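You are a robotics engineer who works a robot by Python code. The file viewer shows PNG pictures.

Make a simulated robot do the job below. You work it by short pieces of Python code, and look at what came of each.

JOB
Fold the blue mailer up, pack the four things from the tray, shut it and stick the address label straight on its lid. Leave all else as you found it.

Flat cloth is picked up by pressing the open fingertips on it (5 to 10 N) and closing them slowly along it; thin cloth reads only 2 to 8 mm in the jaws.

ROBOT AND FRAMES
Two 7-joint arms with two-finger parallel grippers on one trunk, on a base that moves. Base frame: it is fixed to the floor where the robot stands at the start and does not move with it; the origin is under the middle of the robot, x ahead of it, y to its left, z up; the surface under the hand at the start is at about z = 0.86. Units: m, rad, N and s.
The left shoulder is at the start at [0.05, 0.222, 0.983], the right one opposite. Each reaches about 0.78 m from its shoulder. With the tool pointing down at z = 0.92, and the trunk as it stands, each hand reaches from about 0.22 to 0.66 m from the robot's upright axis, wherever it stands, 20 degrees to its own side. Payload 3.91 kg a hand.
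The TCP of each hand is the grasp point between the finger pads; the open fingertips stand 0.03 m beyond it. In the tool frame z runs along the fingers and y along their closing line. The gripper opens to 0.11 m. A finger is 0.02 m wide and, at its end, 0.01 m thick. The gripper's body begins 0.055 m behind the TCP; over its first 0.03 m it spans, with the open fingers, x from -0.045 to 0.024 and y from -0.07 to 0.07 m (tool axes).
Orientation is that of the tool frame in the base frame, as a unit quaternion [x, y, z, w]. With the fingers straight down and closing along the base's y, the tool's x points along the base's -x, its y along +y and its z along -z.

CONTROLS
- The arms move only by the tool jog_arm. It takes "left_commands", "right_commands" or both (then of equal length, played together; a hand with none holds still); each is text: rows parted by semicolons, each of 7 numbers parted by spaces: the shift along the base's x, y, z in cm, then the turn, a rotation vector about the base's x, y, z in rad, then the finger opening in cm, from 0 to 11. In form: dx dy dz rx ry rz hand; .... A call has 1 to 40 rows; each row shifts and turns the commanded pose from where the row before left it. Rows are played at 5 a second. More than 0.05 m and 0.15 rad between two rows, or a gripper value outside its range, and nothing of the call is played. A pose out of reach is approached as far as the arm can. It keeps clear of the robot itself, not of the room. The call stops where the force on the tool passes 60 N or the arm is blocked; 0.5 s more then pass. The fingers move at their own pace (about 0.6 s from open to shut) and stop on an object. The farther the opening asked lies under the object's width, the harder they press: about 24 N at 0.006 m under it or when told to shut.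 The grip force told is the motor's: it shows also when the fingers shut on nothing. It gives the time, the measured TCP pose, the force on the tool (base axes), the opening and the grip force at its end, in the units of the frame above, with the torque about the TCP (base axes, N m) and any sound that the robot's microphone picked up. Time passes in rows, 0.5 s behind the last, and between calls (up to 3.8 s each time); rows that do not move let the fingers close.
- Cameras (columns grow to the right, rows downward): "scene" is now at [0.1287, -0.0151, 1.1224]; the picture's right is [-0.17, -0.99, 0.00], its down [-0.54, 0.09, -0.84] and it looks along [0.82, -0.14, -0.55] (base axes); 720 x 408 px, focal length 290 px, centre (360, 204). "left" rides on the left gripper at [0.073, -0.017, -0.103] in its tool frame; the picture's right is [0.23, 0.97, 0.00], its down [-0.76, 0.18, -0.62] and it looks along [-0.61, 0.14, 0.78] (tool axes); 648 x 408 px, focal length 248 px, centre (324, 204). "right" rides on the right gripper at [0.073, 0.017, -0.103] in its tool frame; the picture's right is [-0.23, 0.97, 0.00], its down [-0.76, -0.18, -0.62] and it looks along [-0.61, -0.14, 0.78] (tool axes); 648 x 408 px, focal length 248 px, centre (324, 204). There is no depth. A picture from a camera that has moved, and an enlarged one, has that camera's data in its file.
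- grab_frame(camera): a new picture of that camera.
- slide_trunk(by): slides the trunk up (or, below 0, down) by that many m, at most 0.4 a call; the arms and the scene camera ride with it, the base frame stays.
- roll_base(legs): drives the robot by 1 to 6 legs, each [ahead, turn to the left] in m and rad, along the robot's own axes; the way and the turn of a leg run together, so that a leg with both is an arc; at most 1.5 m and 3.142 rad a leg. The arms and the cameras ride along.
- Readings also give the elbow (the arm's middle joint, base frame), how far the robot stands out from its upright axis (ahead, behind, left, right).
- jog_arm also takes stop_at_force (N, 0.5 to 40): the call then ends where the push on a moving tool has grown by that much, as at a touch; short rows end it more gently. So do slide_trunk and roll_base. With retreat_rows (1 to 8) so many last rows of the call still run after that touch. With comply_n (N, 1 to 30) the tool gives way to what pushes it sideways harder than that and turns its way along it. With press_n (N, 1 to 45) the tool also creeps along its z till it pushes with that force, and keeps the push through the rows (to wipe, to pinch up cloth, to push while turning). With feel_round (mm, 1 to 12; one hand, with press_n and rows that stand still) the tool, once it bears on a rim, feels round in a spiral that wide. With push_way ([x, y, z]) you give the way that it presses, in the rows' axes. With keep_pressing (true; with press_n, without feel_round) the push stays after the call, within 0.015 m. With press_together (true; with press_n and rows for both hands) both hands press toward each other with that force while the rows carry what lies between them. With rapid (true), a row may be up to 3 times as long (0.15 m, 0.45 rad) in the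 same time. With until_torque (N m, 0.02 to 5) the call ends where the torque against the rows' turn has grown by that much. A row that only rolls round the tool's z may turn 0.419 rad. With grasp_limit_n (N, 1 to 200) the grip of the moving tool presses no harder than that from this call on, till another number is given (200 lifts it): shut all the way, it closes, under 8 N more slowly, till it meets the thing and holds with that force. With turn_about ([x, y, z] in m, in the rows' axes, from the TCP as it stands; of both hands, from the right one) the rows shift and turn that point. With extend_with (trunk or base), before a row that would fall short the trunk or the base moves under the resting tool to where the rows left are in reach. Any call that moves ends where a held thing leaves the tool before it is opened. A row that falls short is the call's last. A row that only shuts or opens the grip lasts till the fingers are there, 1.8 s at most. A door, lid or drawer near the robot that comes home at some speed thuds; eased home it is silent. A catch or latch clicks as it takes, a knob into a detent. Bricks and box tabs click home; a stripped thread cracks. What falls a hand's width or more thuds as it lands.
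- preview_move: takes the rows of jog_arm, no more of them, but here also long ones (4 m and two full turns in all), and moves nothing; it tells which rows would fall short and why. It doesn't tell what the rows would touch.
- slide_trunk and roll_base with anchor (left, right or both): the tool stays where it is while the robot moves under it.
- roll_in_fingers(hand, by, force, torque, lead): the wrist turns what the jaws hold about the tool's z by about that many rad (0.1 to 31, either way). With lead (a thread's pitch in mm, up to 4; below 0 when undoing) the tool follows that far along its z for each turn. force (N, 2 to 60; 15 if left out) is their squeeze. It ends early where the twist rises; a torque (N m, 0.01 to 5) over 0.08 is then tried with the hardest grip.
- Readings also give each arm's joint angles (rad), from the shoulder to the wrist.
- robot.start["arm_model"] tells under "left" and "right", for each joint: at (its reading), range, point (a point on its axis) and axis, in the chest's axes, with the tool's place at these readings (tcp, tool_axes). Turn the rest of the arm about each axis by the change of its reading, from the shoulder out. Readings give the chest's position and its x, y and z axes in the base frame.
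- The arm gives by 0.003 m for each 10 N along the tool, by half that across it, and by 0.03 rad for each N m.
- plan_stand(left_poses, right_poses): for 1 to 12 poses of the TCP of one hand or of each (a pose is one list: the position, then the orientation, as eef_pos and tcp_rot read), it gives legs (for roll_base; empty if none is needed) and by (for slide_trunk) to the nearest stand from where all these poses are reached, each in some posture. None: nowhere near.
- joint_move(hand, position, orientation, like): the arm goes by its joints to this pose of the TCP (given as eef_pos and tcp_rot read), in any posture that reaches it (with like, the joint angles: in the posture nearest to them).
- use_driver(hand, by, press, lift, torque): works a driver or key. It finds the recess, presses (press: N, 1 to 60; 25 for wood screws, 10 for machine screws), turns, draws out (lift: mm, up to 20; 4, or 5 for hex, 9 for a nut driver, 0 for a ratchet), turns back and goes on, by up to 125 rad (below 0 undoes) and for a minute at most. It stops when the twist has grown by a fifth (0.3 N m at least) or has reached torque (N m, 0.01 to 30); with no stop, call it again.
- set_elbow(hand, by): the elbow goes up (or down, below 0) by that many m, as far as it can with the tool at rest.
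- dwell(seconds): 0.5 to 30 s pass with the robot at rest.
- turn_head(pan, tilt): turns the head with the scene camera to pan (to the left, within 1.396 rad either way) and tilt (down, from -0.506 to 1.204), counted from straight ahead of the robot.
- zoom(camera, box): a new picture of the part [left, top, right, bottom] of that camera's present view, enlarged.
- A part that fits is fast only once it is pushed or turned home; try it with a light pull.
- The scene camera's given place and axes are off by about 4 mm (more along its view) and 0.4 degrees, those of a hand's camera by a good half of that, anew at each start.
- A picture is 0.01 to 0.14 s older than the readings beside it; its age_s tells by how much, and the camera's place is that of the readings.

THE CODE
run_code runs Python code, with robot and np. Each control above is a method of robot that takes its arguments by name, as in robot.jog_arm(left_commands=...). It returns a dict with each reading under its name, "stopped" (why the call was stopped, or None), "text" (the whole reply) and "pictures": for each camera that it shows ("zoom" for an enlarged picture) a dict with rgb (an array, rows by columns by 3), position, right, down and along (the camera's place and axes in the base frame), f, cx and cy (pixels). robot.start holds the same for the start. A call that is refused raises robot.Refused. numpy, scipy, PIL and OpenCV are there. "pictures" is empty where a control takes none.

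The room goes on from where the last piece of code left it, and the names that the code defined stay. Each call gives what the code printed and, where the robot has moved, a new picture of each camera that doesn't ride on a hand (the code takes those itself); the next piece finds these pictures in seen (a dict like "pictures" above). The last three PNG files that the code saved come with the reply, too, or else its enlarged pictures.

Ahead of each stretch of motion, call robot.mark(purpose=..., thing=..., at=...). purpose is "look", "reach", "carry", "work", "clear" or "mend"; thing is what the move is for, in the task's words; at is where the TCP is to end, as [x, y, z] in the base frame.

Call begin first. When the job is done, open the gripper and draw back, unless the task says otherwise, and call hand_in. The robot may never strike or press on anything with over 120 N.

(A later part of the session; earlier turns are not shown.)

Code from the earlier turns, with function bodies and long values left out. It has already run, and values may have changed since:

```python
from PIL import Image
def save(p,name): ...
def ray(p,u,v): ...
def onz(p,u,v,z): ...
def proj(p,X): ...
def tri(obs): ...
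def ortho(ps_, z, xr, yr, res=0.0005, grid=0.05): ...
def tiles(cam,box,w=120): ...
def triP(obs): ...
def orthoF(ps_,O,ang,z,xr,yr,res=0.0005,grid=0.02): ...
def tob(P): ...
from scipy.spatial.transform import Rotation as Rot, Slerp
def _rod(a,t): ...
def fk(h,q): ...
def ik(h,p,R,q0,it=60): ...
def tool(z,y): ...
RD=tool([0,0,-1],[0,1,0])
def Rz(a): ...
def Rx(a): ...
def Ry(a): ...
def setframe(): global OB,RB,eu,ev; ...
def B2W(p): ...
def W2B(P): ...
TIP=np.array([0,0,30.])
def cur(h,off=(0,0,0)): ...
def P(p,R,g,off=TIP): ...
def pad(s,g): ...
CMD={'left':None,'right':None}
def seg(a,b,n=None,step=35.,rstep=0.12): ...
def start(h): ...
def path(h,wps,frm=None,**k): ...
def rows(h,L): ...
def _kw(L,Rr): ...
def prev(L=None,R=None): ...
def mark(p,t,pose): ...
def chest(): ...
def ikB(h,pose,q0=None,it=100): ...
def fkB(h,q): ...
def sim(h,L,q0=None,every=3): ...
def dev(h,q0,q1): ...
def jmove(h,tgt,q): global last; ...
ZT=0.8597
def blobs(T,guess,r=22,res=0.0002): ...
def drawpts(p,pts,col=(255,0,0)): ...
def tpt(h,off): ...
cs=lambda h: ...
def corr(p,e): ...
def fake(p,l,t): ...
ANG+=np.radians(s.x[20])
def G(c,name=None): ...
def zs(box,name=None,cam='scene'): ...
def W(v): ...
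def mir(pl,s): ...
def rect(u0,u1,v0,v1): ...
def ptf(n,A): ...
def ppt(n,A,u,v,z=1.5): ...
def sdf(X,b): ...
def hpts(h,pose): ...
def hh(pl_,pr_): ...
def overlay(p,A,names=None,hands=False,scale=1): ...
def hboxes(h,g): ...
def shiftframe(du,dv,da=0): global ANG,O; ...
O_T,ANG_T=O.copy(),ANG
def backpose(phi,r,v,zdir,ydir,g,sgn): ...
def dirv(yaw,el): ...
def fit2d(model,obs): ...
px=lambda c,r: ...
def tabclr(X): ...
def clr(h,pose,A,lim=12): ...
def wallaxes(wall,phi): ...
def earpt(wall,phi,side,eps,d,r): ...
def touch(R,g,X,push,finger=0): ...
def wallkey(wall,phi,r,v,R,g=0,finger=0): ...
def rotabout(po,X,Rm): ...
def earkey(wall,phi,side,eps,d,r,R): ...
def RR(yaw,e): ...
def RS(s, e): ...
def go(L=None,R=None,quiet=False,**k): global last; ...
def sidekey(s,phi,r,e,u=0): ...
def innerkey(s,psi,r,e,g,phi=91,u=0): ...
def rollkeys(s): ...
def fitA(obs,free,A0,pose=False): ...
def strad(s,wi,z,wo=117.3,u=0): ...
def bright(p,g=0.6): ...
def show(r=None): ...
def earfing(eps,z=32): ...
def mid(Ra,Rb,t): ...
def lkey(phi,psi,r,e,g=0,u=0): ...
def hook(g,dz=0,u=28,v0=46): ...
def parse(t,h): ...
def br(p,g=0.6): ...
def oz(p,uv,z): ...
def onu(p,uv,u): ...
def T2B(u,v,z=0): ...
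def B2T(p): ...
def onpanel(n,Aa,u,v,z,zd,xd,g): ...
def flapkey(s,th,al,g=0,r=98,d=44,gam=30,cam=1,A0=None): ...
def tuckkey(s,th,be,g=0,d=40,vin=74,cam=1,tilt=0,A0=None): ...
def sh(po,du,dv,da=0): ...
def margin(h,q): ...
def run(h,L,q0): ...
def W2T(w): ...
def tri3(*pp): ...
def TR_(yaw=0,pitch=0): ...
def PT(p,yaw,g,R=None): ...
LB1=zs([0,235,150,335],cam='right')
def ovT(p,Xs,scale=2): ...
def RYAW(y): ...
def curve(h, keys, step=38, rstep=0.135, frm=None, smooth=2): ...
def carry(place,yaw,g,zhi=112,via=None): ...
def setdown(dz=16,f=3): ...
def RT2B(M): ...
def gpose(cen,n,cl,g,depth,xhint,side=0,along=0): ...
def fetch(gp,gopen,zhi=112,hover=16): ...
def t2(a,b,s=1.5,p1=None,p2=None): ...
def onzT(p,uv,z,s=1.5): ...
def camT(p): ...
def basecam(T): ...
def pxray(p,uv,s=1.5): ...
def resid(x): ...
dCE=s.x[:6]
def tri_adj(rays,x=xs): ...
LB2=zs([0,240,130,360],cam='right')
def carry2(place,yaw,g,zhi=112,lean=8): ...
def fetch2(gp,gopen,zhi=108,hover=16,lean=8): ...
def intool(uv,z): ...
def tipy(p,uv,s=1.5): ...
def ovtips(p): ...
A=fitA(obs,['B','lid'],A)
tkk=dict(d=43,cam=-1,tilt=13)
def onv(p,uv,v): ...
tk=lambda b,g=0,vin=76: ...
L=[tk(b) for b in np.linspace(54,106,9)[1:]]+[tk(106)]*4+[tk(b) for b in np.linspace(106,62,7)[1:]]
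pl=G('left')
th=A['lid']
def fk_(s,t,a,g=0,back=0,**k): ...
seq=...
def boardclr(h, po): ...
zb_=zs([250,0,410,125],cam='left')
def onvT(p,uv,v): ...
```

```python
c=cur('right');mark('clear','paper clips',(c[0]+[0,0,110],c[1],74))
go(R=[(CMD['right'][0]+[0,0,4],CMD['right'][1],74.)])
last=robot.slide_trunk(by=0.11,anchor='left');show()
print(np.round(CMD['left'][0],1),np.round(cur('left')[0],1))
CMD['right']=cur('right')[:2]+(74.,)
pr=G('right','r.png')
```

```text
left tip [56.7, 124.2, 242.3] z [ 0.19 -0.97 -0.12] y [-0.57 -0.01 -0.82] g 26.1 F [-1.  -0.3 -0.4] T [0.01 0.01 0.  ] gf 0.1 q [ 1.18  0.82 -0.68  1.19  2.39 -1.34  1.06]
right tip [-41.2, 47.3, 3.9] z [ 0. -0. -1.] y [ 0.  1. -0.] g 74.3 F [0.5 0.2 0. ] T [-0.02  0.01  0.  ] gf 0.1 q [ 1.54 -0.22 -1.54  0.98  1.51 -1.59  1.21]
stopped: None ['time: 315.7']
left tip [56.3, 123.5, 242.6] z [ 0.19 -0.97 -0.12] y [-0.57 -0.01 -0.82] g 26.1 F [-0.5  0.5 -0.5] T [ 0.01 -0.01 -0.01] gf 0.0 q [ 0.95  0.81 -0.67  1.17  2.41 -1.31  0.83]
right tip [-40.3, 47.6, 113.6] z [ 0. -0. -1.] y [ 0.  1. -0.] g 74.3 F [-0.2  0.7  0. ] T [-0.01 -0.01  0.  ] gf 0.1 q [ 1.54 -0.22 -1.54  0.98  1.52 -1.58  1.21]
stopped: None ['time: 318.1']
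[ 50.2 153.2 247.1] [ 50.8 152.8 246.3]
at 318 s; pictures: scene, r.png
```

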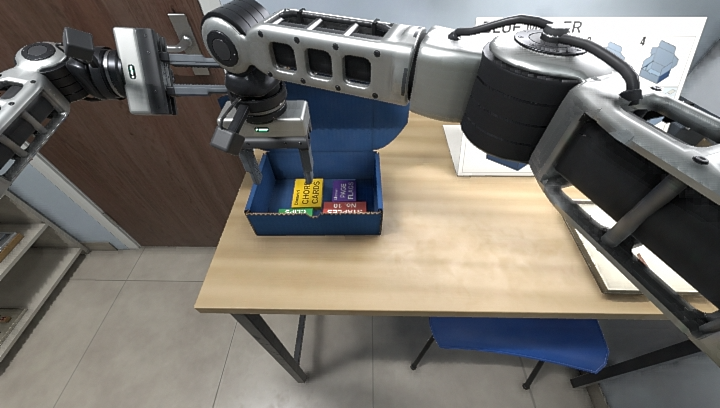

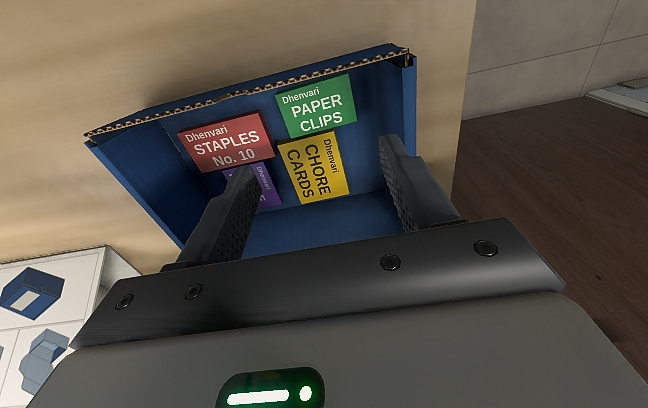

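```python
FK=dict(gam=36,r=102,d=44)
pL=fk_(1,th,0,28,42,**FK)[0];pR=fk_(-1,th,0,28,42,**FK)[0]
cL=CMD['left'];cR=CMD['right']
LL=curve('left',[P([62,150,246],mid(cL[1],pL[1],0.35),26),P([80,170,232],mid(cL[1],pL[1],0.8),28),pL],step=30,rstep=0.14)
LR=curve('right',[P([-35,-60,150],mid(cR[1],pR[1],0.25),60),P([10,-165,205],mid(cR[1],pR[1],0.7),36),P([60,-182,222],mid(cR[1],pR[1],0.95),28),pR],step=36,rstep=0.135)
print(len(LL),len(LR))
n=max(len(LL),len(LR));LL+=[LL[-1]]*(n-len(LL));LR+=[LR[-1]]*(n-len(LR))
for a,b in zip(LL,LR):print(np.round(a[0]+a[1]@TIP),clr('left',a,A,lim=14),np.round(b[0]+b[1]@TIP),clr('right',b,A,lim=14),hh(a,b)[0],boardclr('right',b))
prev(L=LL,R=LR);qa=sim('left',LL,every=5);qb=sim('right',LR,every=5)
```

```text
17 13
[ 57. 128. 244.] [] [-39.  16. 124.] [] 84 287
[ 57. 132. 245.] [] [-37. -15. 135.] [] 120 258
[ 58. 136. 245.] [] [-33. -45. 146.] [] 157 231
[ 59. 141. 245.] [] [-27. -69. 156.] [] 183 207
[ 61. 144. 245.] [] [-20. -90. 166.] [] 209 186
[ 62. 148. 244.] [] [ -13. -110.  176.] [] 234 166
[ 64. 151. 243.] [] [  -5. -128.  185.] [] 260 147
[ 66. 154. 242.] [] [   4. -144.  194.] [] 282 126
[ 68. 157. 240.] [] [  14. -158.  203.] [] 297 105
[ 70. 160. 239.] [] [  27. -169.  210.] [] 309 85
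[ 72. 163. 236.] [] [  42. -176.  216.] [] 317 63
[ 75. 165. 234.] [] [  61. -179.  219.] [] 323 43
[ 78. 167. 231.] [] [  90. -172.  210.] [] 321 29
[ 81. 169. 227.] [] [  90. -172.  210.] [] 323 29
[ 84. 171. 223.] [] [  90. -172.  210.] [] 325 29
[ 87. 172. 216.] [] [  90. -172.  210.] [] 326 29
[ 90. 172. 210.] [] [  90. -172.  210.] [] 328 29
preview(17): left hand would fall short: row 8, 9, 10, 11, 12, 13, 14, 15, 17 (row 8: joint 5 at its end (1 is at the shoulder); short by 0.005 m and 0.14 rad; another posture of the arm reaches the last pose; with extend_with the robot looks for a place from which the rows are in reach)
0 [ 1.01  0.77 -0.68  1.07  2.38 -1.42  0.71] err 0.0000 elbow [-257.  343.  233.]
5 [ 1.36  0.52 -0.78  0.45  2.14 -1.91 -0.05] err 0.0001 elbow [-191.  283.  297.]
7 [ 1.53  0.41 -1.23  0.14  2.35 -2.01 -0.47] err 0.0058 elbow [-173.  249.  336.]
8 [ 1.57  0.36 -1.11  0.03  2.15 -2.01 -0.63] err 0.0130 elbow [-168.  234.  349.]
9 [ 1.59  0.35 -1.    0.03  1.96 -2.01 -0.76] err 0.0164 elbow [-167.  233.  355.]
10 [ 1.61  0.34 -0.9   0.03  1.8  -2.01 -0.9 ] err 0.0182 elbow [-167.  231.  361.]
11 [ 1.62  0.33 -1.    0.03  1.84 -2.01 -1.03] err 0.0179 elbow [-167.  227.  364.]
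12 [ 1.63  0.32 -0.88  0.03  1.66 -2.01 -1.16] err 0.0170 elbow [-167.  226.  369.]
13 [ 1.64  0.31 -0.78  0.03  1.5  -2.01 -1.29] err 0.0147 elbow [-166.  224.  373.]
14 [ 1.64  0.3  -0.71  0.03  1.38 -1.97 -1.42] err 0.0111 elbow [-166.  222.  375.]
15 [ 1.6   0.32 -0.7   0.14  1.37 -1.94 -1.5 ] err 0.0021 elbow [-166.  227.  363.]
16 [ 1.5   0.39 -0.69  0.39  1.39 -1.92 -1.49] err 0.0000 elbow [-172.  248.  336.]
0 [ 1.55 -0.05 -1.52  1.2   1.51 -1.56  1.16] err 0.0001 elbow [-152. -261.  333.]
5 [ 1.53  0.49 -1.37  1.61  1.59 -1.44  0.43] err 0.0000 elbow [-176. -421.  333.]
10 [ 1.49  0.58 -1.2   1.27  1.84 -1.5  -0.6 ] err 0.0000 elbow [-189. -446.  324.]
15 [ 1.51  0.37 -1.18  0.78  1.88 -1.6  -1.09] err 0.0000 elbow [-163. -387.  331.]
16 [ 1.51  0.37 -1.18  0.78  1.88 -1.6  -1.09] err 0.0000 elbow [-163. -387.  331.]
at 318 s; pictures: scene
```

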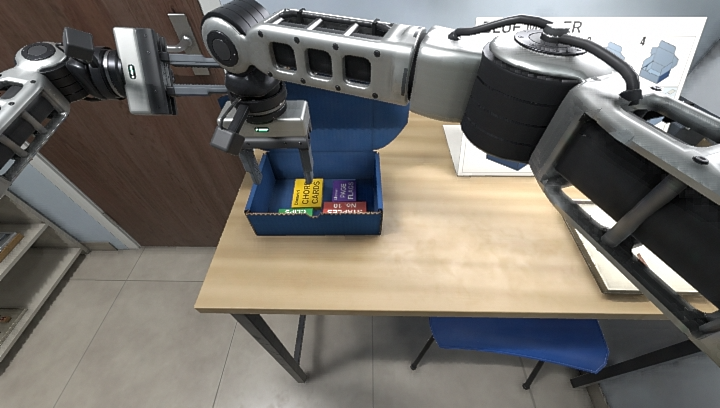

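```python
def zroll(Ra,Rb,t,bias=(0,0,0)):
    def al(a,b):
        ax=np.cross(a,b);s_=np.linalg.norm(ax);return np.eye(3) if s_<1e-9 else Rot.from_rotvec(ax/s_*np.arctan2(s_,a@b)).as_matrix()
    za,zb=Ra[:,2],Rb[:,2];Rm=al(za,zb)@Ra;ro=Rot.from_matrix(Rm.T@Rb).as_rotvec()[2]
    z=za*(1-t)+zb*t+np.array(bias)*np.sin(np.pi*t);z/=np.linalg.norm(z)
    return al(za,z)@Ra@Rz(np.degrees(ro)*t)
ks=[P(p,zroll(cL[1],pL[1],t,(0.16,0,0)),g_) for p,t,g_ in[([56,138,244],0.2,26),([56,150,241],0.4,26),([59,162,235],0.6,27),([68,172,227],0.8,28)]]+[pL]
LL=curve('left',ks,step=30,rstep=0.14)
LR=curve('right',[P([-35,-60,150],mid(cR[1],pR[1],0.25),60),P([10,-165,205],mid(cR[1],pR[1],0.7),36),P([60,-182,222],mid(cR[1],pR[1],0.95),28),pR],step=28,rstep=0.105)
print(len(LL),len(LR))
for a in LL:print(np.round(a[0]+a[1]@TIP),clr('left',a,A,lim=14))
prev(L=LL,R=LR);qa=sim('left',LL,every=4)
```

```text
18 17
[ 56. 128. 243.] []
[ 56. 132. 244.] []
[ 56. 136. 244.] []
[ 56. 140. 243.] []
[ 56. 143. 243.] []
[ 56. 147. 242.] []
[ 56. 150. 240.] []
[ 57. 154. 239.] []
[ 58. 157. 237.] []
[ 59. 160. 236.] []
[ 60. 163. 234.] []
[ 63. 166. 232.] []
[ 65. 168. 229.] []
[ 69. 170. 226.] []
[ 73. 171. 223.] []
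[ 78. 172. 219.] []
[ 84. 172. 214.] []
[ 90. 172. 210.] []
preview(18): every row is in reach
0 [ 0.97  0.82 -0.67  1.19  2.36 -1.31  0.75] err 0.0000 elbow [-270.  355.  232.]
4 [ 1.01  0.86 -0.66  1.25  2.18 -1.33  0.37] err 0.0000 elbow [-273.  364.  245.]
8 [ 1.11  0.84 -0.69  1.21  2.01 -1.45 -0.05] err 0.0000 elbow [-261.  360.  260.]
12 [ 1.26  0.74 -0.76  1.02  1.86 -1.65 -0.58] err 0.0000 elbow [-231.  337.  283.]
16 [ 1.47  0.52 -0.89  0.59  1.69 -1.84 -1.26] err 0.0001 elbow [-187.  280.  324.]
17 [ 1.54  0.42 -0.94  0.39  1.63 -1.87 -1.49] err 0.0000 elbow [-174.  254.  342.]
at 318 s; pictures: scene
```

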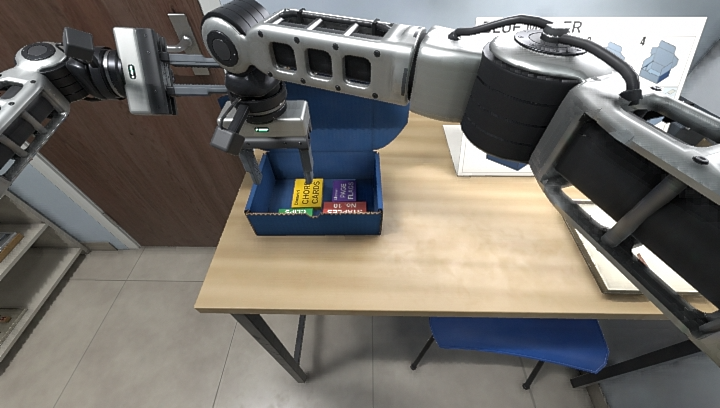

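```python
mark('reach','side flaps of the lid',fk_(-1,th,0,0,0,**FK)[0])
go(L=LL,R=LR)
pl=G('left');pr=G('right');z1=zs([200,40,440,250])
Image.fromarray(np.vstack([overlay(pl,A),overlay(pr,A)])).save('l.png')
Image.fromarray(np.vstack([np.asarray(z1['rgb']),overlay(z1,A)])).save('a.png')
```

```text
left tip [90.2, 171.4, 209.2] z [-0.08 -0.59 -0.8 ] y [ 1.   -0.01 -0.09] g 27.0 F [1.  0.  0.3] T [0.02 0.   0.01] gf 0.0 q [ 1.53  0.42 -0.89  0.38  1.58 -1.88 -1.5 ]
right tip [89.4, -173.5, 210.6] z [-0.07  0.58 -0.81] y [-1.    0.    0.09] g 28.5 F [-0.4  0.2  0.2] T [-0.   -0.03 -0.01] gf 0.0 q [ 1.49  0.36 -1.13  0.79  1.83 -1.62 -1.08]
stopped: None ['time: 322.8']
at 323 s; pictures: scene, l.png, a.png
```

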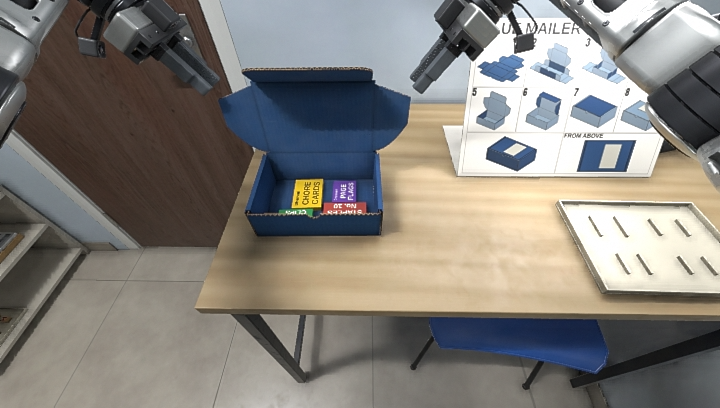

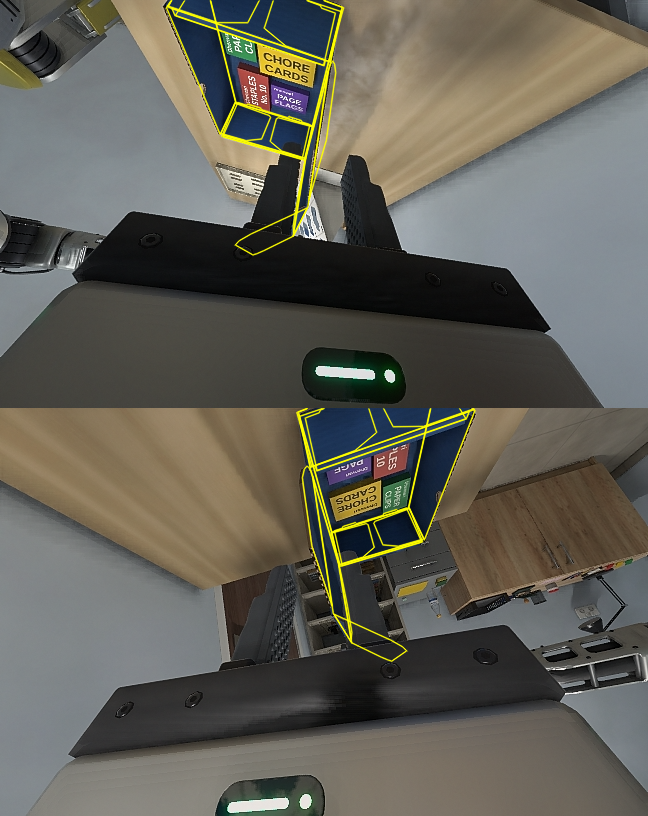

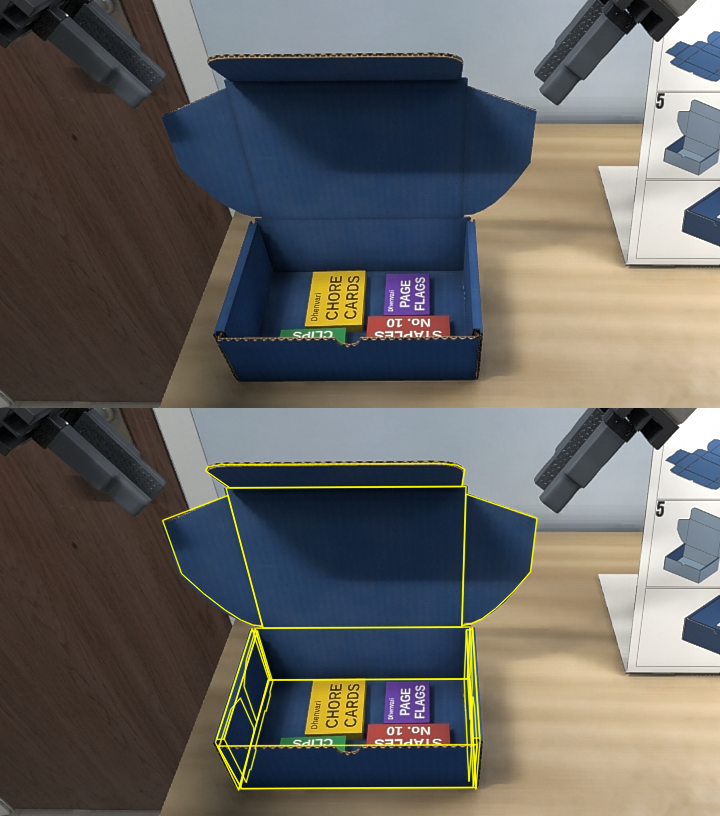

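```python
def both(keys):
    return [fk_(1,*k,**FK)[0] for k in keys],[fk_(-1,*k,**FK)[0] for k in keys]
LL,LR=both([(th,0,26,21),(th,0,22,0),(th,0,0,0)])
go(L=LL,R=LR)
gl,gr_=cur('left')[2],cur('right')[2]
if 1.3<gl<4.5 and 1.3<gr_<4.5:
    CMD['left'],CMD['right']=LL[-1],LR[-1]
    keys=[(th+5*(a/95)**2,a,0,0) for a in np.linspace(0,95,15)[1:]]
    LL,LR=both(keys)
    if prev(L=LL,R=LR):
        mark('work','side flaps of the lid',LR[-1])
        go(L=LL,R=LR)
        A1=dict(A,lid=keys[-1][0],fL=95,fR=95)
        pl=G('left');pr=G('right');z1=zs([200,40,440,250])
        Image.fromarray(np.vstack([overlay(pl,A1),overlay(pr,A1)])).save('l.png')
        Image.fromarray(np.vstack([np.asarray(z1['rgb']),overlay(z1,A1)])).save('a.png')
```

```text
left tip [85.9, 147.4, 176.0] z [-0.08 -0.59 -0.81] y [ 1.   -0.01 -0.09] g 1.8 F [0.8 2.1 0.5] T [ 0.02 -0.05  0.08] gf 23.7 q [ 1.39  0.46 -0.86  0.6   1.6  -1.8  -1.4 ]
right tip [86.5, -149.4, 175.4] z [-0.07  0.59 -0.81] y [-1.    0.    0.09] g 1.9 F [ 0.1 -2.  -0.5] T [ 0.02 -0.06 -0.05] gf 24.0 q [ 1.43  0.35 -1.16  0.84  1.82 -1.53 -1.06]
stopped: None ['time: 324.3']
preview(14): every row is in reach
left tip [33.7, 101.3, 177.0] z [ 0.58  0.05 -0.81] y [-0.08  1.    0.  ] g 1.8 F [ 0.5  3.6 -0.9] T [ 0.04 -0.02  0.13] gf 23.9 q [ 1.17  0.7  -1.02  1.95  0.8  -1.66  1.07]
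right tip [33.8, -100.4, 176.9] z [ 0.58 -0.05 -0.81] y [ 0.09  1.   -0.  ] g 1.9 F [ 0.5 -4.4 -0.1] T [-0.07  0.1  -0.13] gf 24.2 q [ 1.52  0.3  -1.45  1.72  0.91 -1.62  1.45]
stopped: None ['time: 327.5']
at 327 s; pictures: scene, l.png, a.png
```

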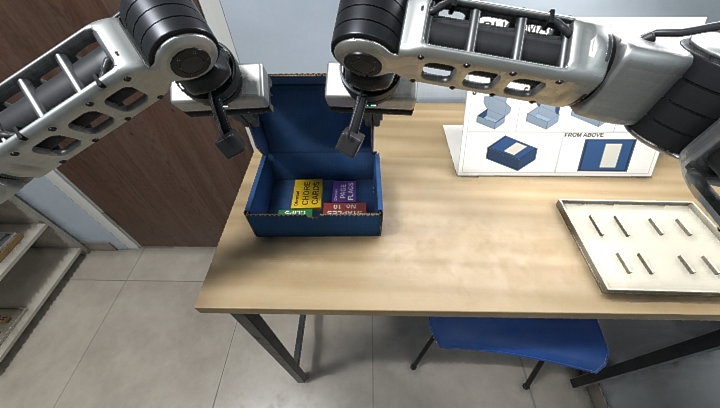

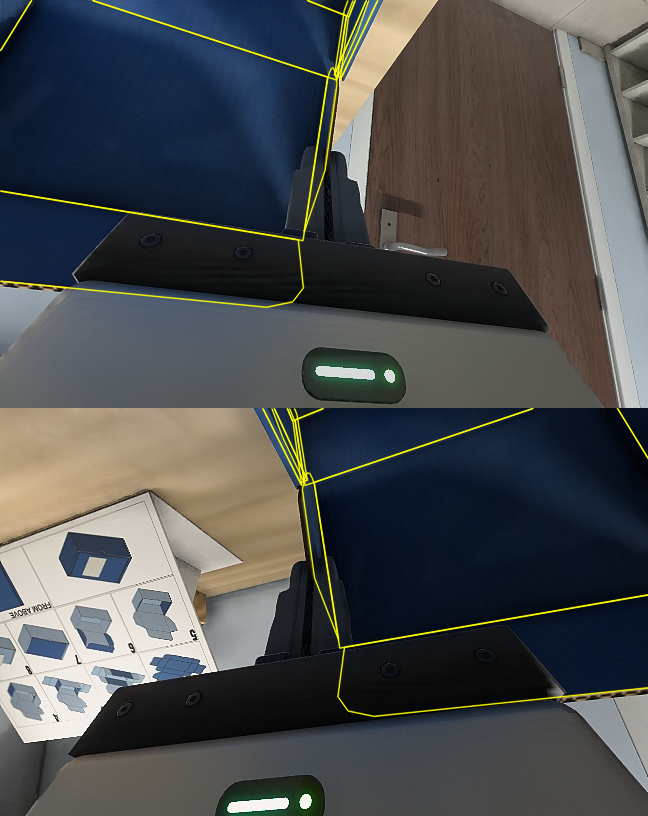

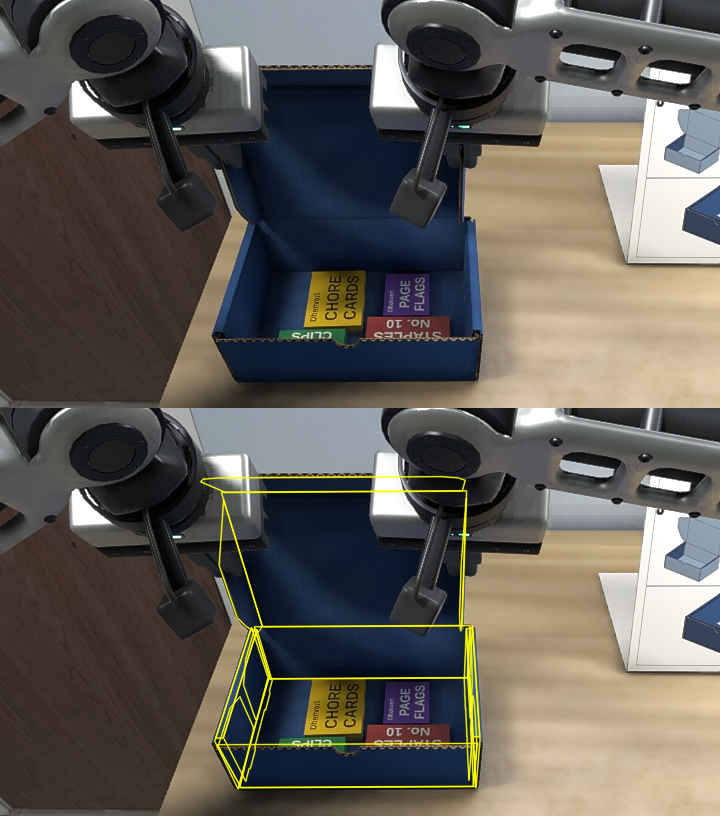

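```python
t0=keys[-1][0]
ks1=[(t,95,0,0) for t in np.linspace(t0,32,6)[1:]];ks2=[(t,95,0,0) for t in np.linspace(32,54,5)[1:]]
CMD['left'],CMD['right']=LL[-1],LR[-1]
LL,LR=both(ks1+ks2+[(54,93,14,0),(54,92,14,20),(54,92,14,38)]);ok=prev(L=LL,R=LR)
LL,LR=both(ks1)
mark('work','lid of the mailer',both(ks2)[1][-1])
go(L=LL,R=LR)
A1=dict(A,lid=32,fL=95,fR=95)
pl=G('left');pr=G('right');z1=zs([200,40,440,250])
Image.fromarray(np.vstack([br(pl),br(pr)])).save('l.png')
Image.fromarray(np.vstack([np.asarray(z1['rgb']),overlay(z1,A1)])).save('a.png')
```

```text
preview(12): every row is in reach
left tip [-12.0, 99.4, 142.3] z [ 0.91  0.05 -0.41] y [-0.07  1.   -0.04] g 1.8 F [-0.6  3.5  0.9] T [-0.01 -0.12  0.15] gf 24.2 q [ 0.84  0.89 -1.24  2.33 -0.06 -1.44  1.44]
right tip [-13.3, -100.8, 142.0] z [ 0.91 -0.06 -0.42] y [0.08 1.   0.05] g 1.9 F [ 0.6 -2.8  1.3] T [-0.01  0.17 -0.13] gf 24.2 q [ 1.42  0.3  -1.81  2.07  0.22 -1.77  1.92]
stopped: None ['time: 328.8']
at 329 s; pictures: scene, l.png, a.png
```

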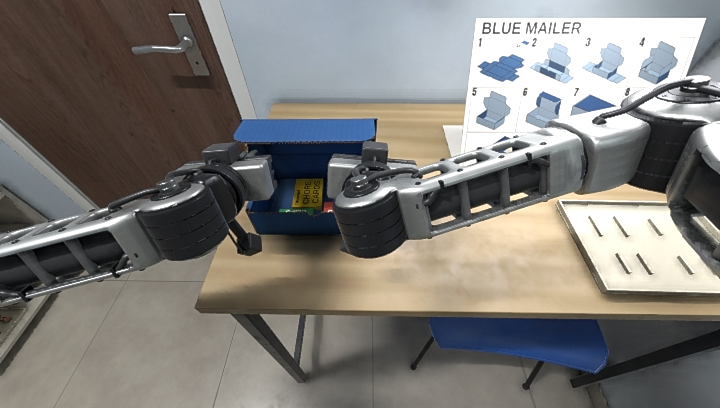

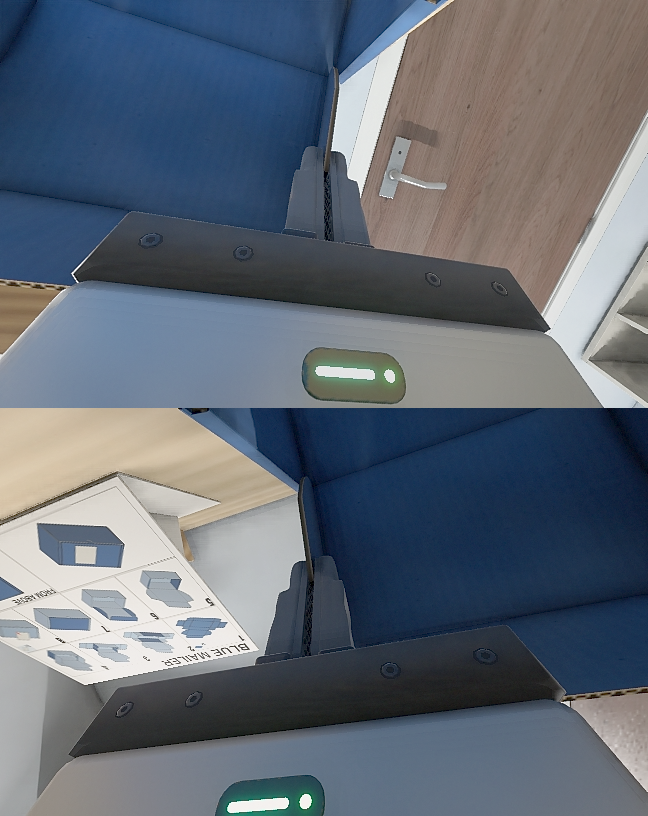

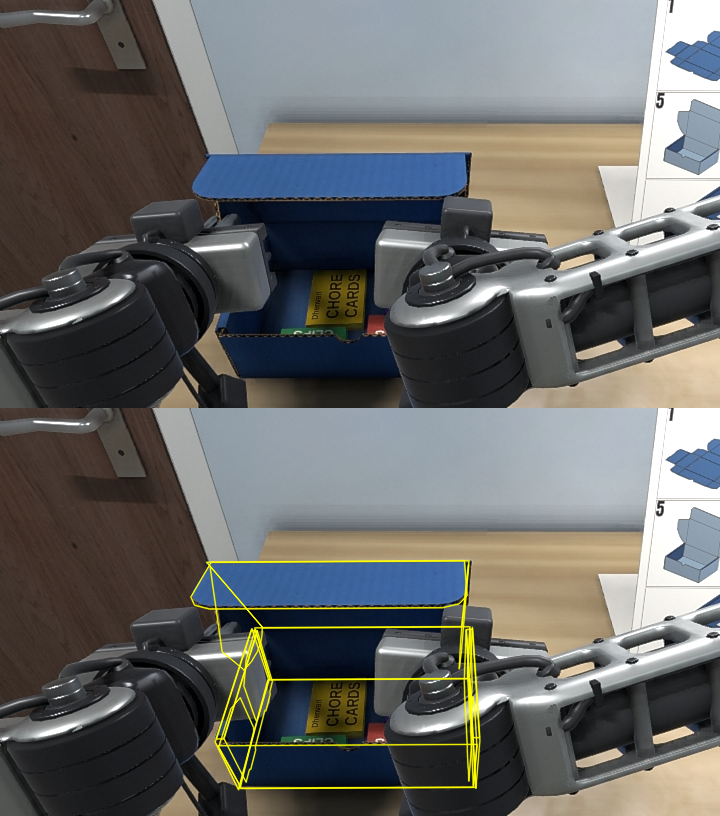

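```python
CMD['left'],CMD['right']=LL[-1],LR[-1]
LL,LR=both(ks2)
A1=dict(A,lid=54,fL=95,fR=95)
print(clr('left',LL[-1],A1,lim=20),clr('right',LR[-1],A1,lim=20))
go(L=LL,R=LR)
pl=G('left');pr=G('right');z1=zs([200,90,440,250])
Image.fromarray(np.vstack([br(pl),br(pr)])).save('l.png')
Image.fromarray(np.vstack([np.asarray(z1['rgb']),overlay(z1,A1)])).save('a.png')
```

```text
['f+/F 19', 'f-/F 20', 'body/tuck 13', 'xbox/tuck 14', 'f+/oL 17', 'f+/sL 16', 'f-/sL 19', 'f+/iL 17', 'f-/iL 19', 'f+/fL -2', 'f-/fL -2', 'cam/table 17'] ['f+/F 20', 'f-/F 19', 'body/tuck 13', 'xbox/tuck 14', 'f-/oR 17', 'f+/sR 19', 'f-/sR 16', 'f+/iR 19', 'f-/iR 17', 'f+/fR -2', 'f-/fR -2', 'cam/table 17']
right off by [-1.4 -2.6  1.6]
left tip [-30.5, 98.9, 104.5] z [ 1.    0.05 -0.04] y [-0.05  1.   -0.06] g 1.8 F [-0.6  2.5  2.7] T [-0.08 -0.04 -0.03] gf 24.0 q [ 0.58  0.87 -1.4   2.17 -0.85 -1.35  1.77]
right tip [-31.4, -102.3, 105.1] z [ 1.   -0.05 -0.05] y [0.06 1.   0.08] g 1.9 F [ 1.4 -1.7  0.5] T [-0.05 -0.07 -0.13] gf 23.8 q [ 1.26  0.19 -2.12  1.93 -0.3  -1.94  2.12]
stopped: None ['time: 330.2']
at 330 s; pictures: scene, l.png, a.png
```

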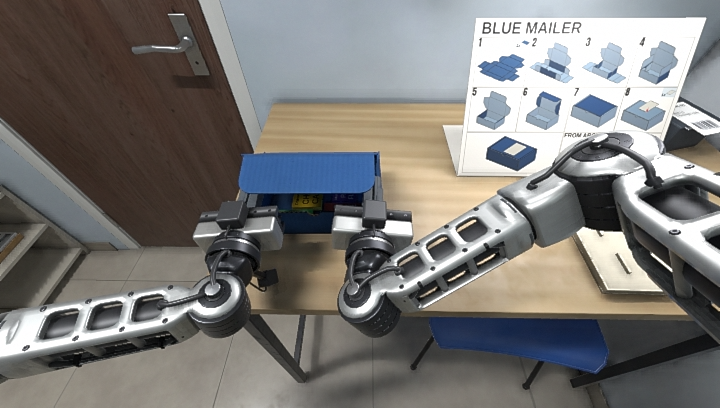

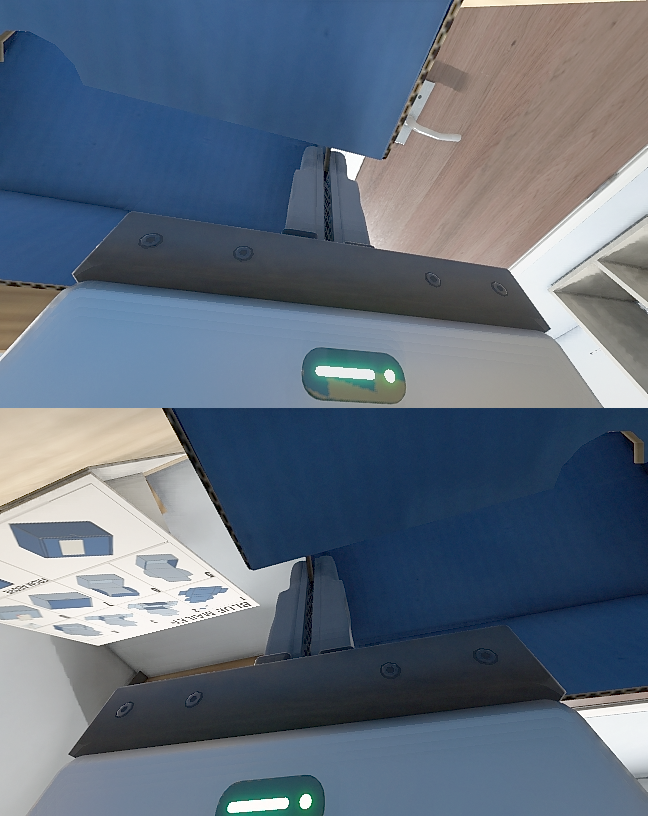

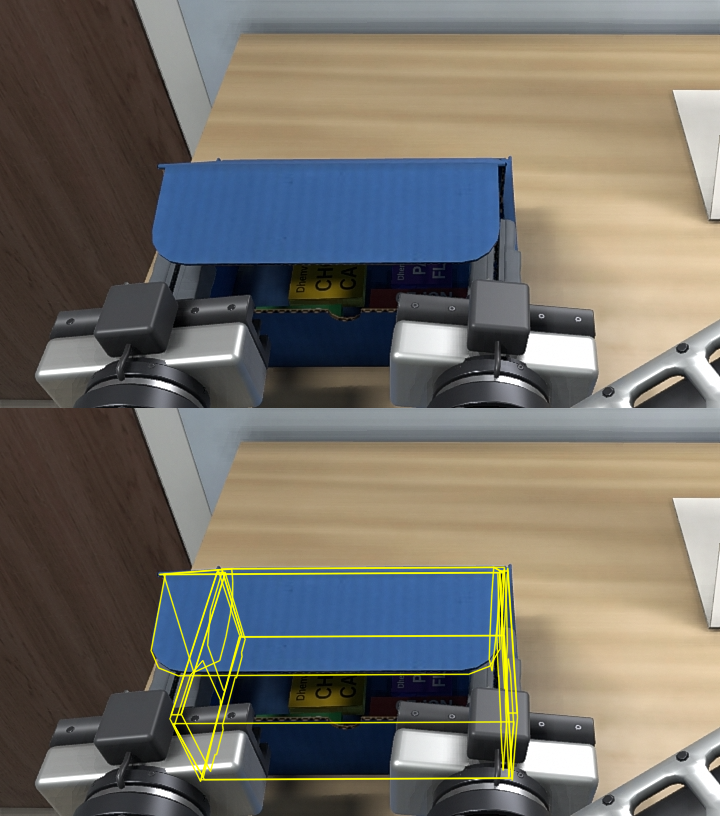

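```python
LB3=zs([650,90,720,160]);save(LB3,'a.png')
LB1c=corr(LB1,dCE)
Image.fromarray(np.vstack([br(LB1c,0.7),br(LB2,0.7)])).save('b.png')
for p in(LB1c,LB2,LB3):print(np.round(W2T(p['position'])))
```

```text
[-123. -453.  254.]
[ -87. -538.  174.]
[-317.    2.  455.]
at 330 s; pictures: a.png, b.png
```

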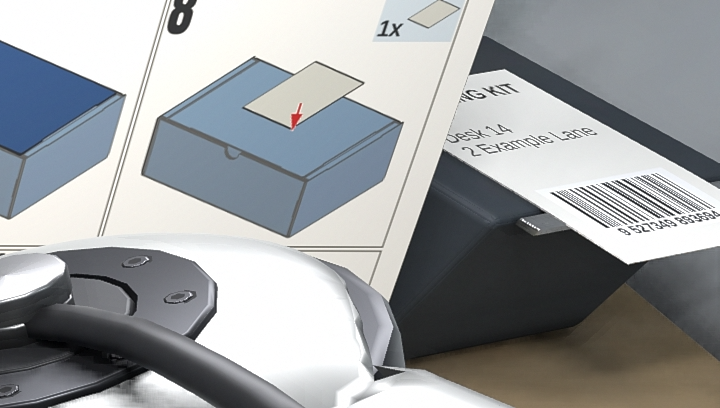

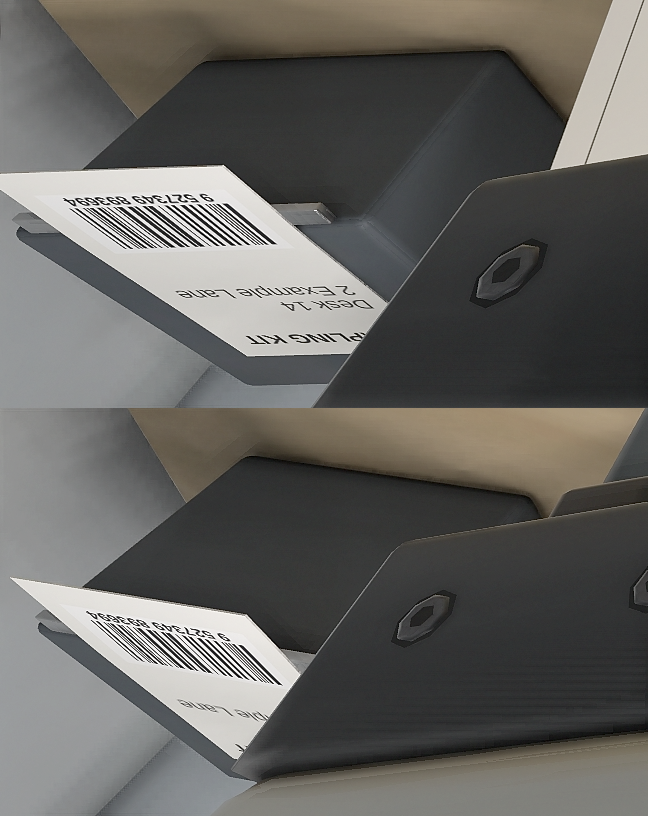

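```python
def triT(*o):
    X,e=tri([(p,u,v) for p,(u,v) in o]);return np.round(W2T(X),1),np.round(e*1000,1)
print('near-left',triT((LB1c,(224,166)),(LB2,(246,207)),(LB3,(629,263))))
print('near-right',triT((LB1c,(-3,173)),(LB2,(10,169))))
print('far-right',triT((LB1c,(246,356)),(LB3,(505,70))))
print('disp bottom near-left',triT((LB1c,(503,51)),(LB2,(533,88)),(LB3,(512,338))))
print('disp bottom near-right',triT((LB1c,(204,62)),(LB2,(247,48))))
print('disp top near-left',triT((LB1c,(372,222)),(LB3,(492,224))))
print('disp top near-right',triT((LB1c,(17,234)),(LB2,(38,217))))
print('blade left',triT((LB1c,(325,205)),(LB3,(541,231))))
print('barcode',triT((LB1c,(277,244)),(LB2,(283,277)),(LB3,(552,194))),triT((LB1c,(121,249)),(LB2,(131,247)),(LB3,(659,173))))
```

```text
near-left (array([ 200.5, -722.3,   75.8]), array([0.6, 0.4, 0.2]))
near-right (array([ 219.1, -793.7,   76. ]), array([1.1, 1.1]))
far-right (array([ 331.2, -769.1,   76.7]), array([0.9, 0.9]))
disp bottom near-left (array([ 159.5, -654.8,   54.7]), array([ 7. , 13.4, 16.7]))
disp bottom near-right (array([ 254.5, -804.5,    5.5]), array([0.4, 0.4]))
disp top near-left (array([ 226.2, -691.8,   74.8]), array([0.5, 0.5]))
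disp top near-right (array([ 257.7, -807.1,   75.1]), array([0.5, 0.5]))
blade left (array([ 218.7, -702.8,   75.8]), array([0.6, 0.6]))
barcode (array([ 241.1, -722.3,   77.7]), array([0.8, 0.4, 0.5])) (array([ 257.9, -776.7,   76. ]), array([0.7, 0.1, 0.6]))
at 330 s; pictures: none, as the robot has not moved
```

```python
def standT():
    x,y,hd=last['robot x, y, heading'];return np.r_[W2T([x,y,ZT])[:2],np.degrees(hd-ANG_T)]
S0=standT();print(S0,W2T(last['chest position']))
def ikS(h,tipT,RT,stand,dz,q0,it=150):
    # pose in the table frame, robot at stand (u,v,deg); map into the present stand
    Rr=Rz(S0[2]-stand[2]);p=Rr@(np.array(tipT,float)-[stand[0],stand[1],0])+[S0[0],S0[1],-dz]
    return ikB(h,P(T2B(*p),RT2B(Rr@RT),0),q0,it)
def Rlab(yaw,pitch=0,camleft=1):
    z=dirv(yaw,pitch);x=np.array([-np.sin(np.radians(yaw)),np.cos(np.radians(yaw)),0])*camleft;return np.column_stack([x,np.cross(z,x),z])
print(np.round(Rlab(13,8),2))
rng=np.random.default_rng(0)
def best(h,tip,R,stand,dz,seeds):
    out=[]
    for q0 in seeds:
        q,e=ikS(h,tip,R,stand,dz,q0)
        if e<1e-3:out.append((margin(h,q),q))
    return max(out,key=lambda t:t[0]) if out else (None,None)
seeds=[[1.26,0.19,-2.12,1.93,-0.3,-1.5,0.5],[1.0,0.5,-1.2,1.3,0.3,-0.8,0.0],[0.8,0.8,-1.0,1.2,-1.0,0.8,0.5],[1.2,0.3,-1.6,1.4,0,-1.4,0.2],[0.7,0.3,-0.5,1.4,-1.2,-1.0,0.5]]
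for st in[(-475,-220,0),(-475,-280,0),(-475,-340,0)]:
  for dz in(-40,-140):
    for rel in(0,-12):
        m,q=best('right',[222,-755,76],Rlab(13.5+rel),st,dz,seeds)
        s_='%s dz %d rel %d pick %s'%(st,dz,rel,None if m is None else (round(m,2),np.round(q,2).tolist()))
        for bv in(86,-20,-100):
            m2,q2=best('right',[63-42,bv-18,90],Rlab(rel,8),st,dz,seeds);s_+=' | %d: %s'%(bv,None if m2 is None else round(m2,2))
        print(s_)
```

```text
[-4.36738393e+02  3.26025282e-01  1.24881068e+00] [-435.40436711    0.76234555  340.5       ]
[[-0.22  0.14  0.96]
 [ 0.97  0.03  0.22]
 [ 0.    0.99 -0.14]]
(-475, -220, 0) dz -40 rel 0 pick None | 86: None | -20: 0.03 | -100: 0.23
(-475, -220, 0) dz -40 rel -12 pick (np.float64(0.46), [0.92, 0.79, -0.96, 0.5, 0.33, 0.52, 2.42]) | 86: None | -20: None | -100: 0.12
(-475, -220, 0) dz -140 rel 0 pick (np.float64(0.44), [0.99, 0.67, 0.14, 0.48, 1.78, -0.88, 0.02]) | 86: None | -20: 0.0 | -100: 0.21
(-475, -220, 0) dz -140 rel -12 pick (np.float64(0.85), [0.74, 0.71, -0.02, 0.89, 1.77, -0.47, 0.36]) | 86: None | -20: None | -100: 0.07
(-475, -280, 0) dz -40 rel 0 pick (np.float64(0.52), [0.77, 0.57, 0.05, 0.56, 2.09, -0.75, -0.2]) | 86: None | -20: None | -100: 0.1
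(-475, -280, 0) dz -40 rel -12 pick (np.float64(0.85), [0.95, 0.91, -1.28, 0.88, 1.2, 0.41, 1.77]) | 86: None | -20: None | -100: None
(-475, -280, 0) dz -140 rel 0 pick (np.float64(0.88), [0.75, 0.58, 0.19, 0.92, 1.61, -0.75, 0.32]) | 86: None | -20: None | -100: 0.03
(-475, -280, 0) dz -140 rel -12 pick (np.float64(1.11), [0.96, 1.05, -1.02, 1.15, 1.37, 0.12, 1.51]) | 86: None | -20: None | -100: None
(-475, -340, 0) dz -40 rel 0 pick (np.float64(0.87), [0.97, 0.9, -1.31, 0.9, 0.83, 0.47, 2.1]) | 86: None | -20: None | -100: None
(-475, -340, 0) dz -40 rel -12 pick (np.float64(1.06), [0.58, 0.72, -0.51, 1.1, 0.81, 0.1, 1.62]) | 86: None | -20: None | -100: None
(-475, -340, 0) dz -140 rel 0 pick (np.float64(0.98), [1.29, 1.07, -1.58, 1.16, 1.08, 0.31, 2.02]) | 86: None | -20: None | -100: None
(-475, -340, 0) dz -140 rel -12 pick (np.float64(0.99), [0.56, 0.59, -0.06, 1.33, 0.91, -0.34, 1.24]) | 86: None | -20: None | -100: None
at 330 s; pictures: none, as the robot has not moved
```

```python
bc=B2T([0,0,0]);ba=np.degrees(ANG-ANG_T);print(bc,ba)
hL,hR=LL[-1],LR[-1]
def boxmove(u,v,yaw):
    d=T2B(u,v,0);return d[0],d[1],yaw-ba
st=(-475,-235,0)
seedsL=[[1.58,0.97,-1.47,1.96,1.62,-1.66,1.03],[1.63,0.6,-1.3,1.2,1.7,-1.7,1.0],[1.6,0.0,-1.6,1.2,1.6,-1.6,1.3]]
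for u,v,yw in[(63,86,30),(63,20,20),(55,-20,15),(50,-30,22),(45,-60,10),(63,40,28)]:
    mv=boxmove(u,v,yw);qa=last['left_joint angles'];qb=last['right_joint angles']
    for t in(0.25,0.5,0.75,1):
        m_=[x*t for x in mv];qa,ea=ikB('left',sh(hL,*m_),qa);qb,eb=ikB('right',sh(hR,*m_),qb)
    c,s_=np.cos(np.radians(yw)),np.sin(np.radians(yw));pt=lambda a,b,z:[u+c*a-s_*b,v+s_*a+c*b,z]
    m2,q2=best('right',pt(-42,-18,90),Rlab(yw-4,8),st,-110,seeds)
    m3,q3=best('left',pt(45,-18,78),Rz(yw-60)@RD,st,-110,seedsL)
    print((u,v,yw),'hold L',np.round(qa,2),'%.3f'%ea,'R',np.round(qb,2),'%.3f'%eb,'\n    place',None if m2 is None else (round(m2,2),np.round(q2,2)),'press',None if m3 is None else (round(m3,2),np.round(q3,2)))
print(best('right',[222,-755,76],Rlab(13.5-4),st,-110,seeds))
```

```text
[62.95841583 85.93505145  0.        ] 0.7667535982002618
(63, 86, 30) hold L [ 0.5   0.38 -1.37  2.   -1.01 -1.99  1.52] 0.000 R [ 1.5   0.44 -2.34  1.92 -0.62 -1.26  2.37] 0.000 
    place (np.float64(0.0), array([ 0.86, -0.4 , -1.26,  1.24, -0.51, -1.03,  2.75])) press (np.float64(0.31), array([ 1.69,  0.62, -1.56,  0.86,  1.6 , -1.7 , -0.28]))
(63, 20, 20) hold L [ 0.52  0.32 -1.41  1.96 -0.99 -1.86  1.51] 0.000 R [ 1.49  0.57 -2.39  2.05 -0.6  -1.45  2.33] 0.000 
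    place (np.float64(0.03), array([ 0.64, -0.37, -1.13,  1.43, -0.73, -1.16,  2.61])) press (np.float64(0.32), array([ 1.69,  0.52, -1.55,  0.94,  1.61, -1.69, -0.27]))
(55, -20, 15) hold L [ 0.53  0.27 -1.44  1.93 -0.99 -1.81  1.5 ] 0.000 R [ 1.49  0.64 -2.44  2.13 -0.62 -1.54  2.33] 0.000 
    place (np.float64(0.1), array([ 0.63, -0.31, -1.17,  1.55, -0.75, -1.3 ,  2.62])) press (np.float64(0.32), array([ 1.69,  0.47, -1.55,  1.02,  1.62, -1.69, -0.24]))
(50, -30, 22) hold L [ 0.51  0.12 -1.45  1.82 -1.06 -1.94  1.47] 0.000 R [ 1.57  0.73 -2.52  2.1  -0.76 -1.37  2.42] 0.000 
    place (np.float64(0.21), array([ 0.6 , -0.19, -1.13,  1.7 , -0.64, -1.2 ,  2.53])) press (np.float64(0.32), array([ 1.69,  0.48, -1.55,  1.05,  1.62, -1.69, -0.09]))
(45, -60, 10) hold L [ 0.53  0.21 -1.47  1.9  -0.99 -1.76  1.5 ] 0.000 R [ 1.49  0.72 -2.49  2.2  -0.65 -1.64  2.33] 0.000 
    place (np.float64(0.16), array([ 0.61, -0.24, -1.2 ,  1.67, -0.78, -1.43,  2.63])) press (np.float64(0.32), array([ 1.69,  0.42, -1.54,  1.07,  1.63, -1.69, -0.21]))
(63, 40, 28) hold L [ 0.51  0.26 -1.4   1.91 -1.03 -1.99  1.49] 0.000 R [ 1.53  0.56 -2.4   1.98 -0.69 -1.27  2.41] 0.000 
    place (np.float64(0.05), array([ 0.63, -0.35, -1.07,  1.44, -0.63, -1.  ,  2.5 ])) press (np.float64(0.31), array([ 1.69,  0.56, -1.56,  0.92,  1.61, -1.69, -0.19]))
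(np.float64(0.6480892594763807), array([ 0.80452645,  0.65588121,  0.06039939,  0.68299926,  1.90695175,
       -0.69494659,  0.06839985]))
at 330 s; pictures: none, as the robot has not moved
```

```python
mv=boxmove(50,-35,19.5);print(mv)
CMD['left'],CMD['right']=hL,hR
ts=(1-np.cos(np.linspace(0,np.pi,10)[1:]))/2
LL=[sh(hL,*[x*t for x in mv]) for t in ts];LR=[sh(hR,*[x*t for x in mv]) for t in ts]
LL=[(a[0]+[0,0,0.8],a[1],a[2]) for a in LL];LR=[(a[0]+[0,0,0.5],a[1],a[2]) for a in LR]
print(boardclr('right',LR[-1]))
if prev(L=LL,R=LR):
    mark('carry','mailer',LR[-1])
    go(L=LL,R=LR);CMD['left'],CMD['right']=LL[-1],LR[-1]
    shiftframe(*mv);show()
    A.update(lid=54,fL=95,fR=95,tuck=53)
    z1=zs([250,100,490,260]);pl=G('left');pr=G('right')
    Image.fromarray(np.vstack([np.asarray(z1['rgb']),overlay(z1,A)])).save('a.png')
    Image.fromarray(np.vstack([overlay(pl,A),overlay(pr,A)])).save('l.png')
```

```text
(np.float64(-14.57560537884768), np.float64(-120.75081340265638), np.float64(18.73324640179974))
122
preview(9): every row is in reach
left tip [-73.8, -35.0, 105.7] z [ 0.93  0.37 -0.04] y [-0.37  0.93 -0.06] g 1.9 F [-0.9  3.2  0.2] T [-0.   -0.33  0.07] gf 24.1 q [ 0.35  0.12 -1.3   1.84 -1.19 -1.75  1.4 ]
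right tip [-11.6, -226.4, 104.1] z [ 0.96  0.27 -0.05] y [-0.27  0.96  0.07] g 1.9 F [ 0.8 -2.   2.3] T [-0.07  0.37 -0.05] gf 23.7 q [ 1.27  0.92 -2.13  2.13 -0.81 -1.22  2.19]
stopped: None ['time: 332.3']
left tip [-28.6, 100.2, 105.7] z [ 1.    0.05 -0.04] y [-0.05  1.   -0.06] g 1.9 F [0.2 3.3 0.2] T [-0.11 -0.31  0.07] gf 24.1 q [ 0.35  0.12 -1.3   1.84 -1.19 -1.75  1.4 ]
right tip [-31.1, -101.0, 104.1] z [ 1.   -0.05 -0.05] y [0.05 1.   0.07] g 1.9 F [ 0.1 -2.1  2.3] T [ 0.06  0.38 -0.05] gf 23.7 q [ 1.27  0.92 -2.13  2.13 -0.81 -1.22  2.19]
stopped: None ['time: 332.3']
at 332 s; pictures: scene, a.png, l.png
```

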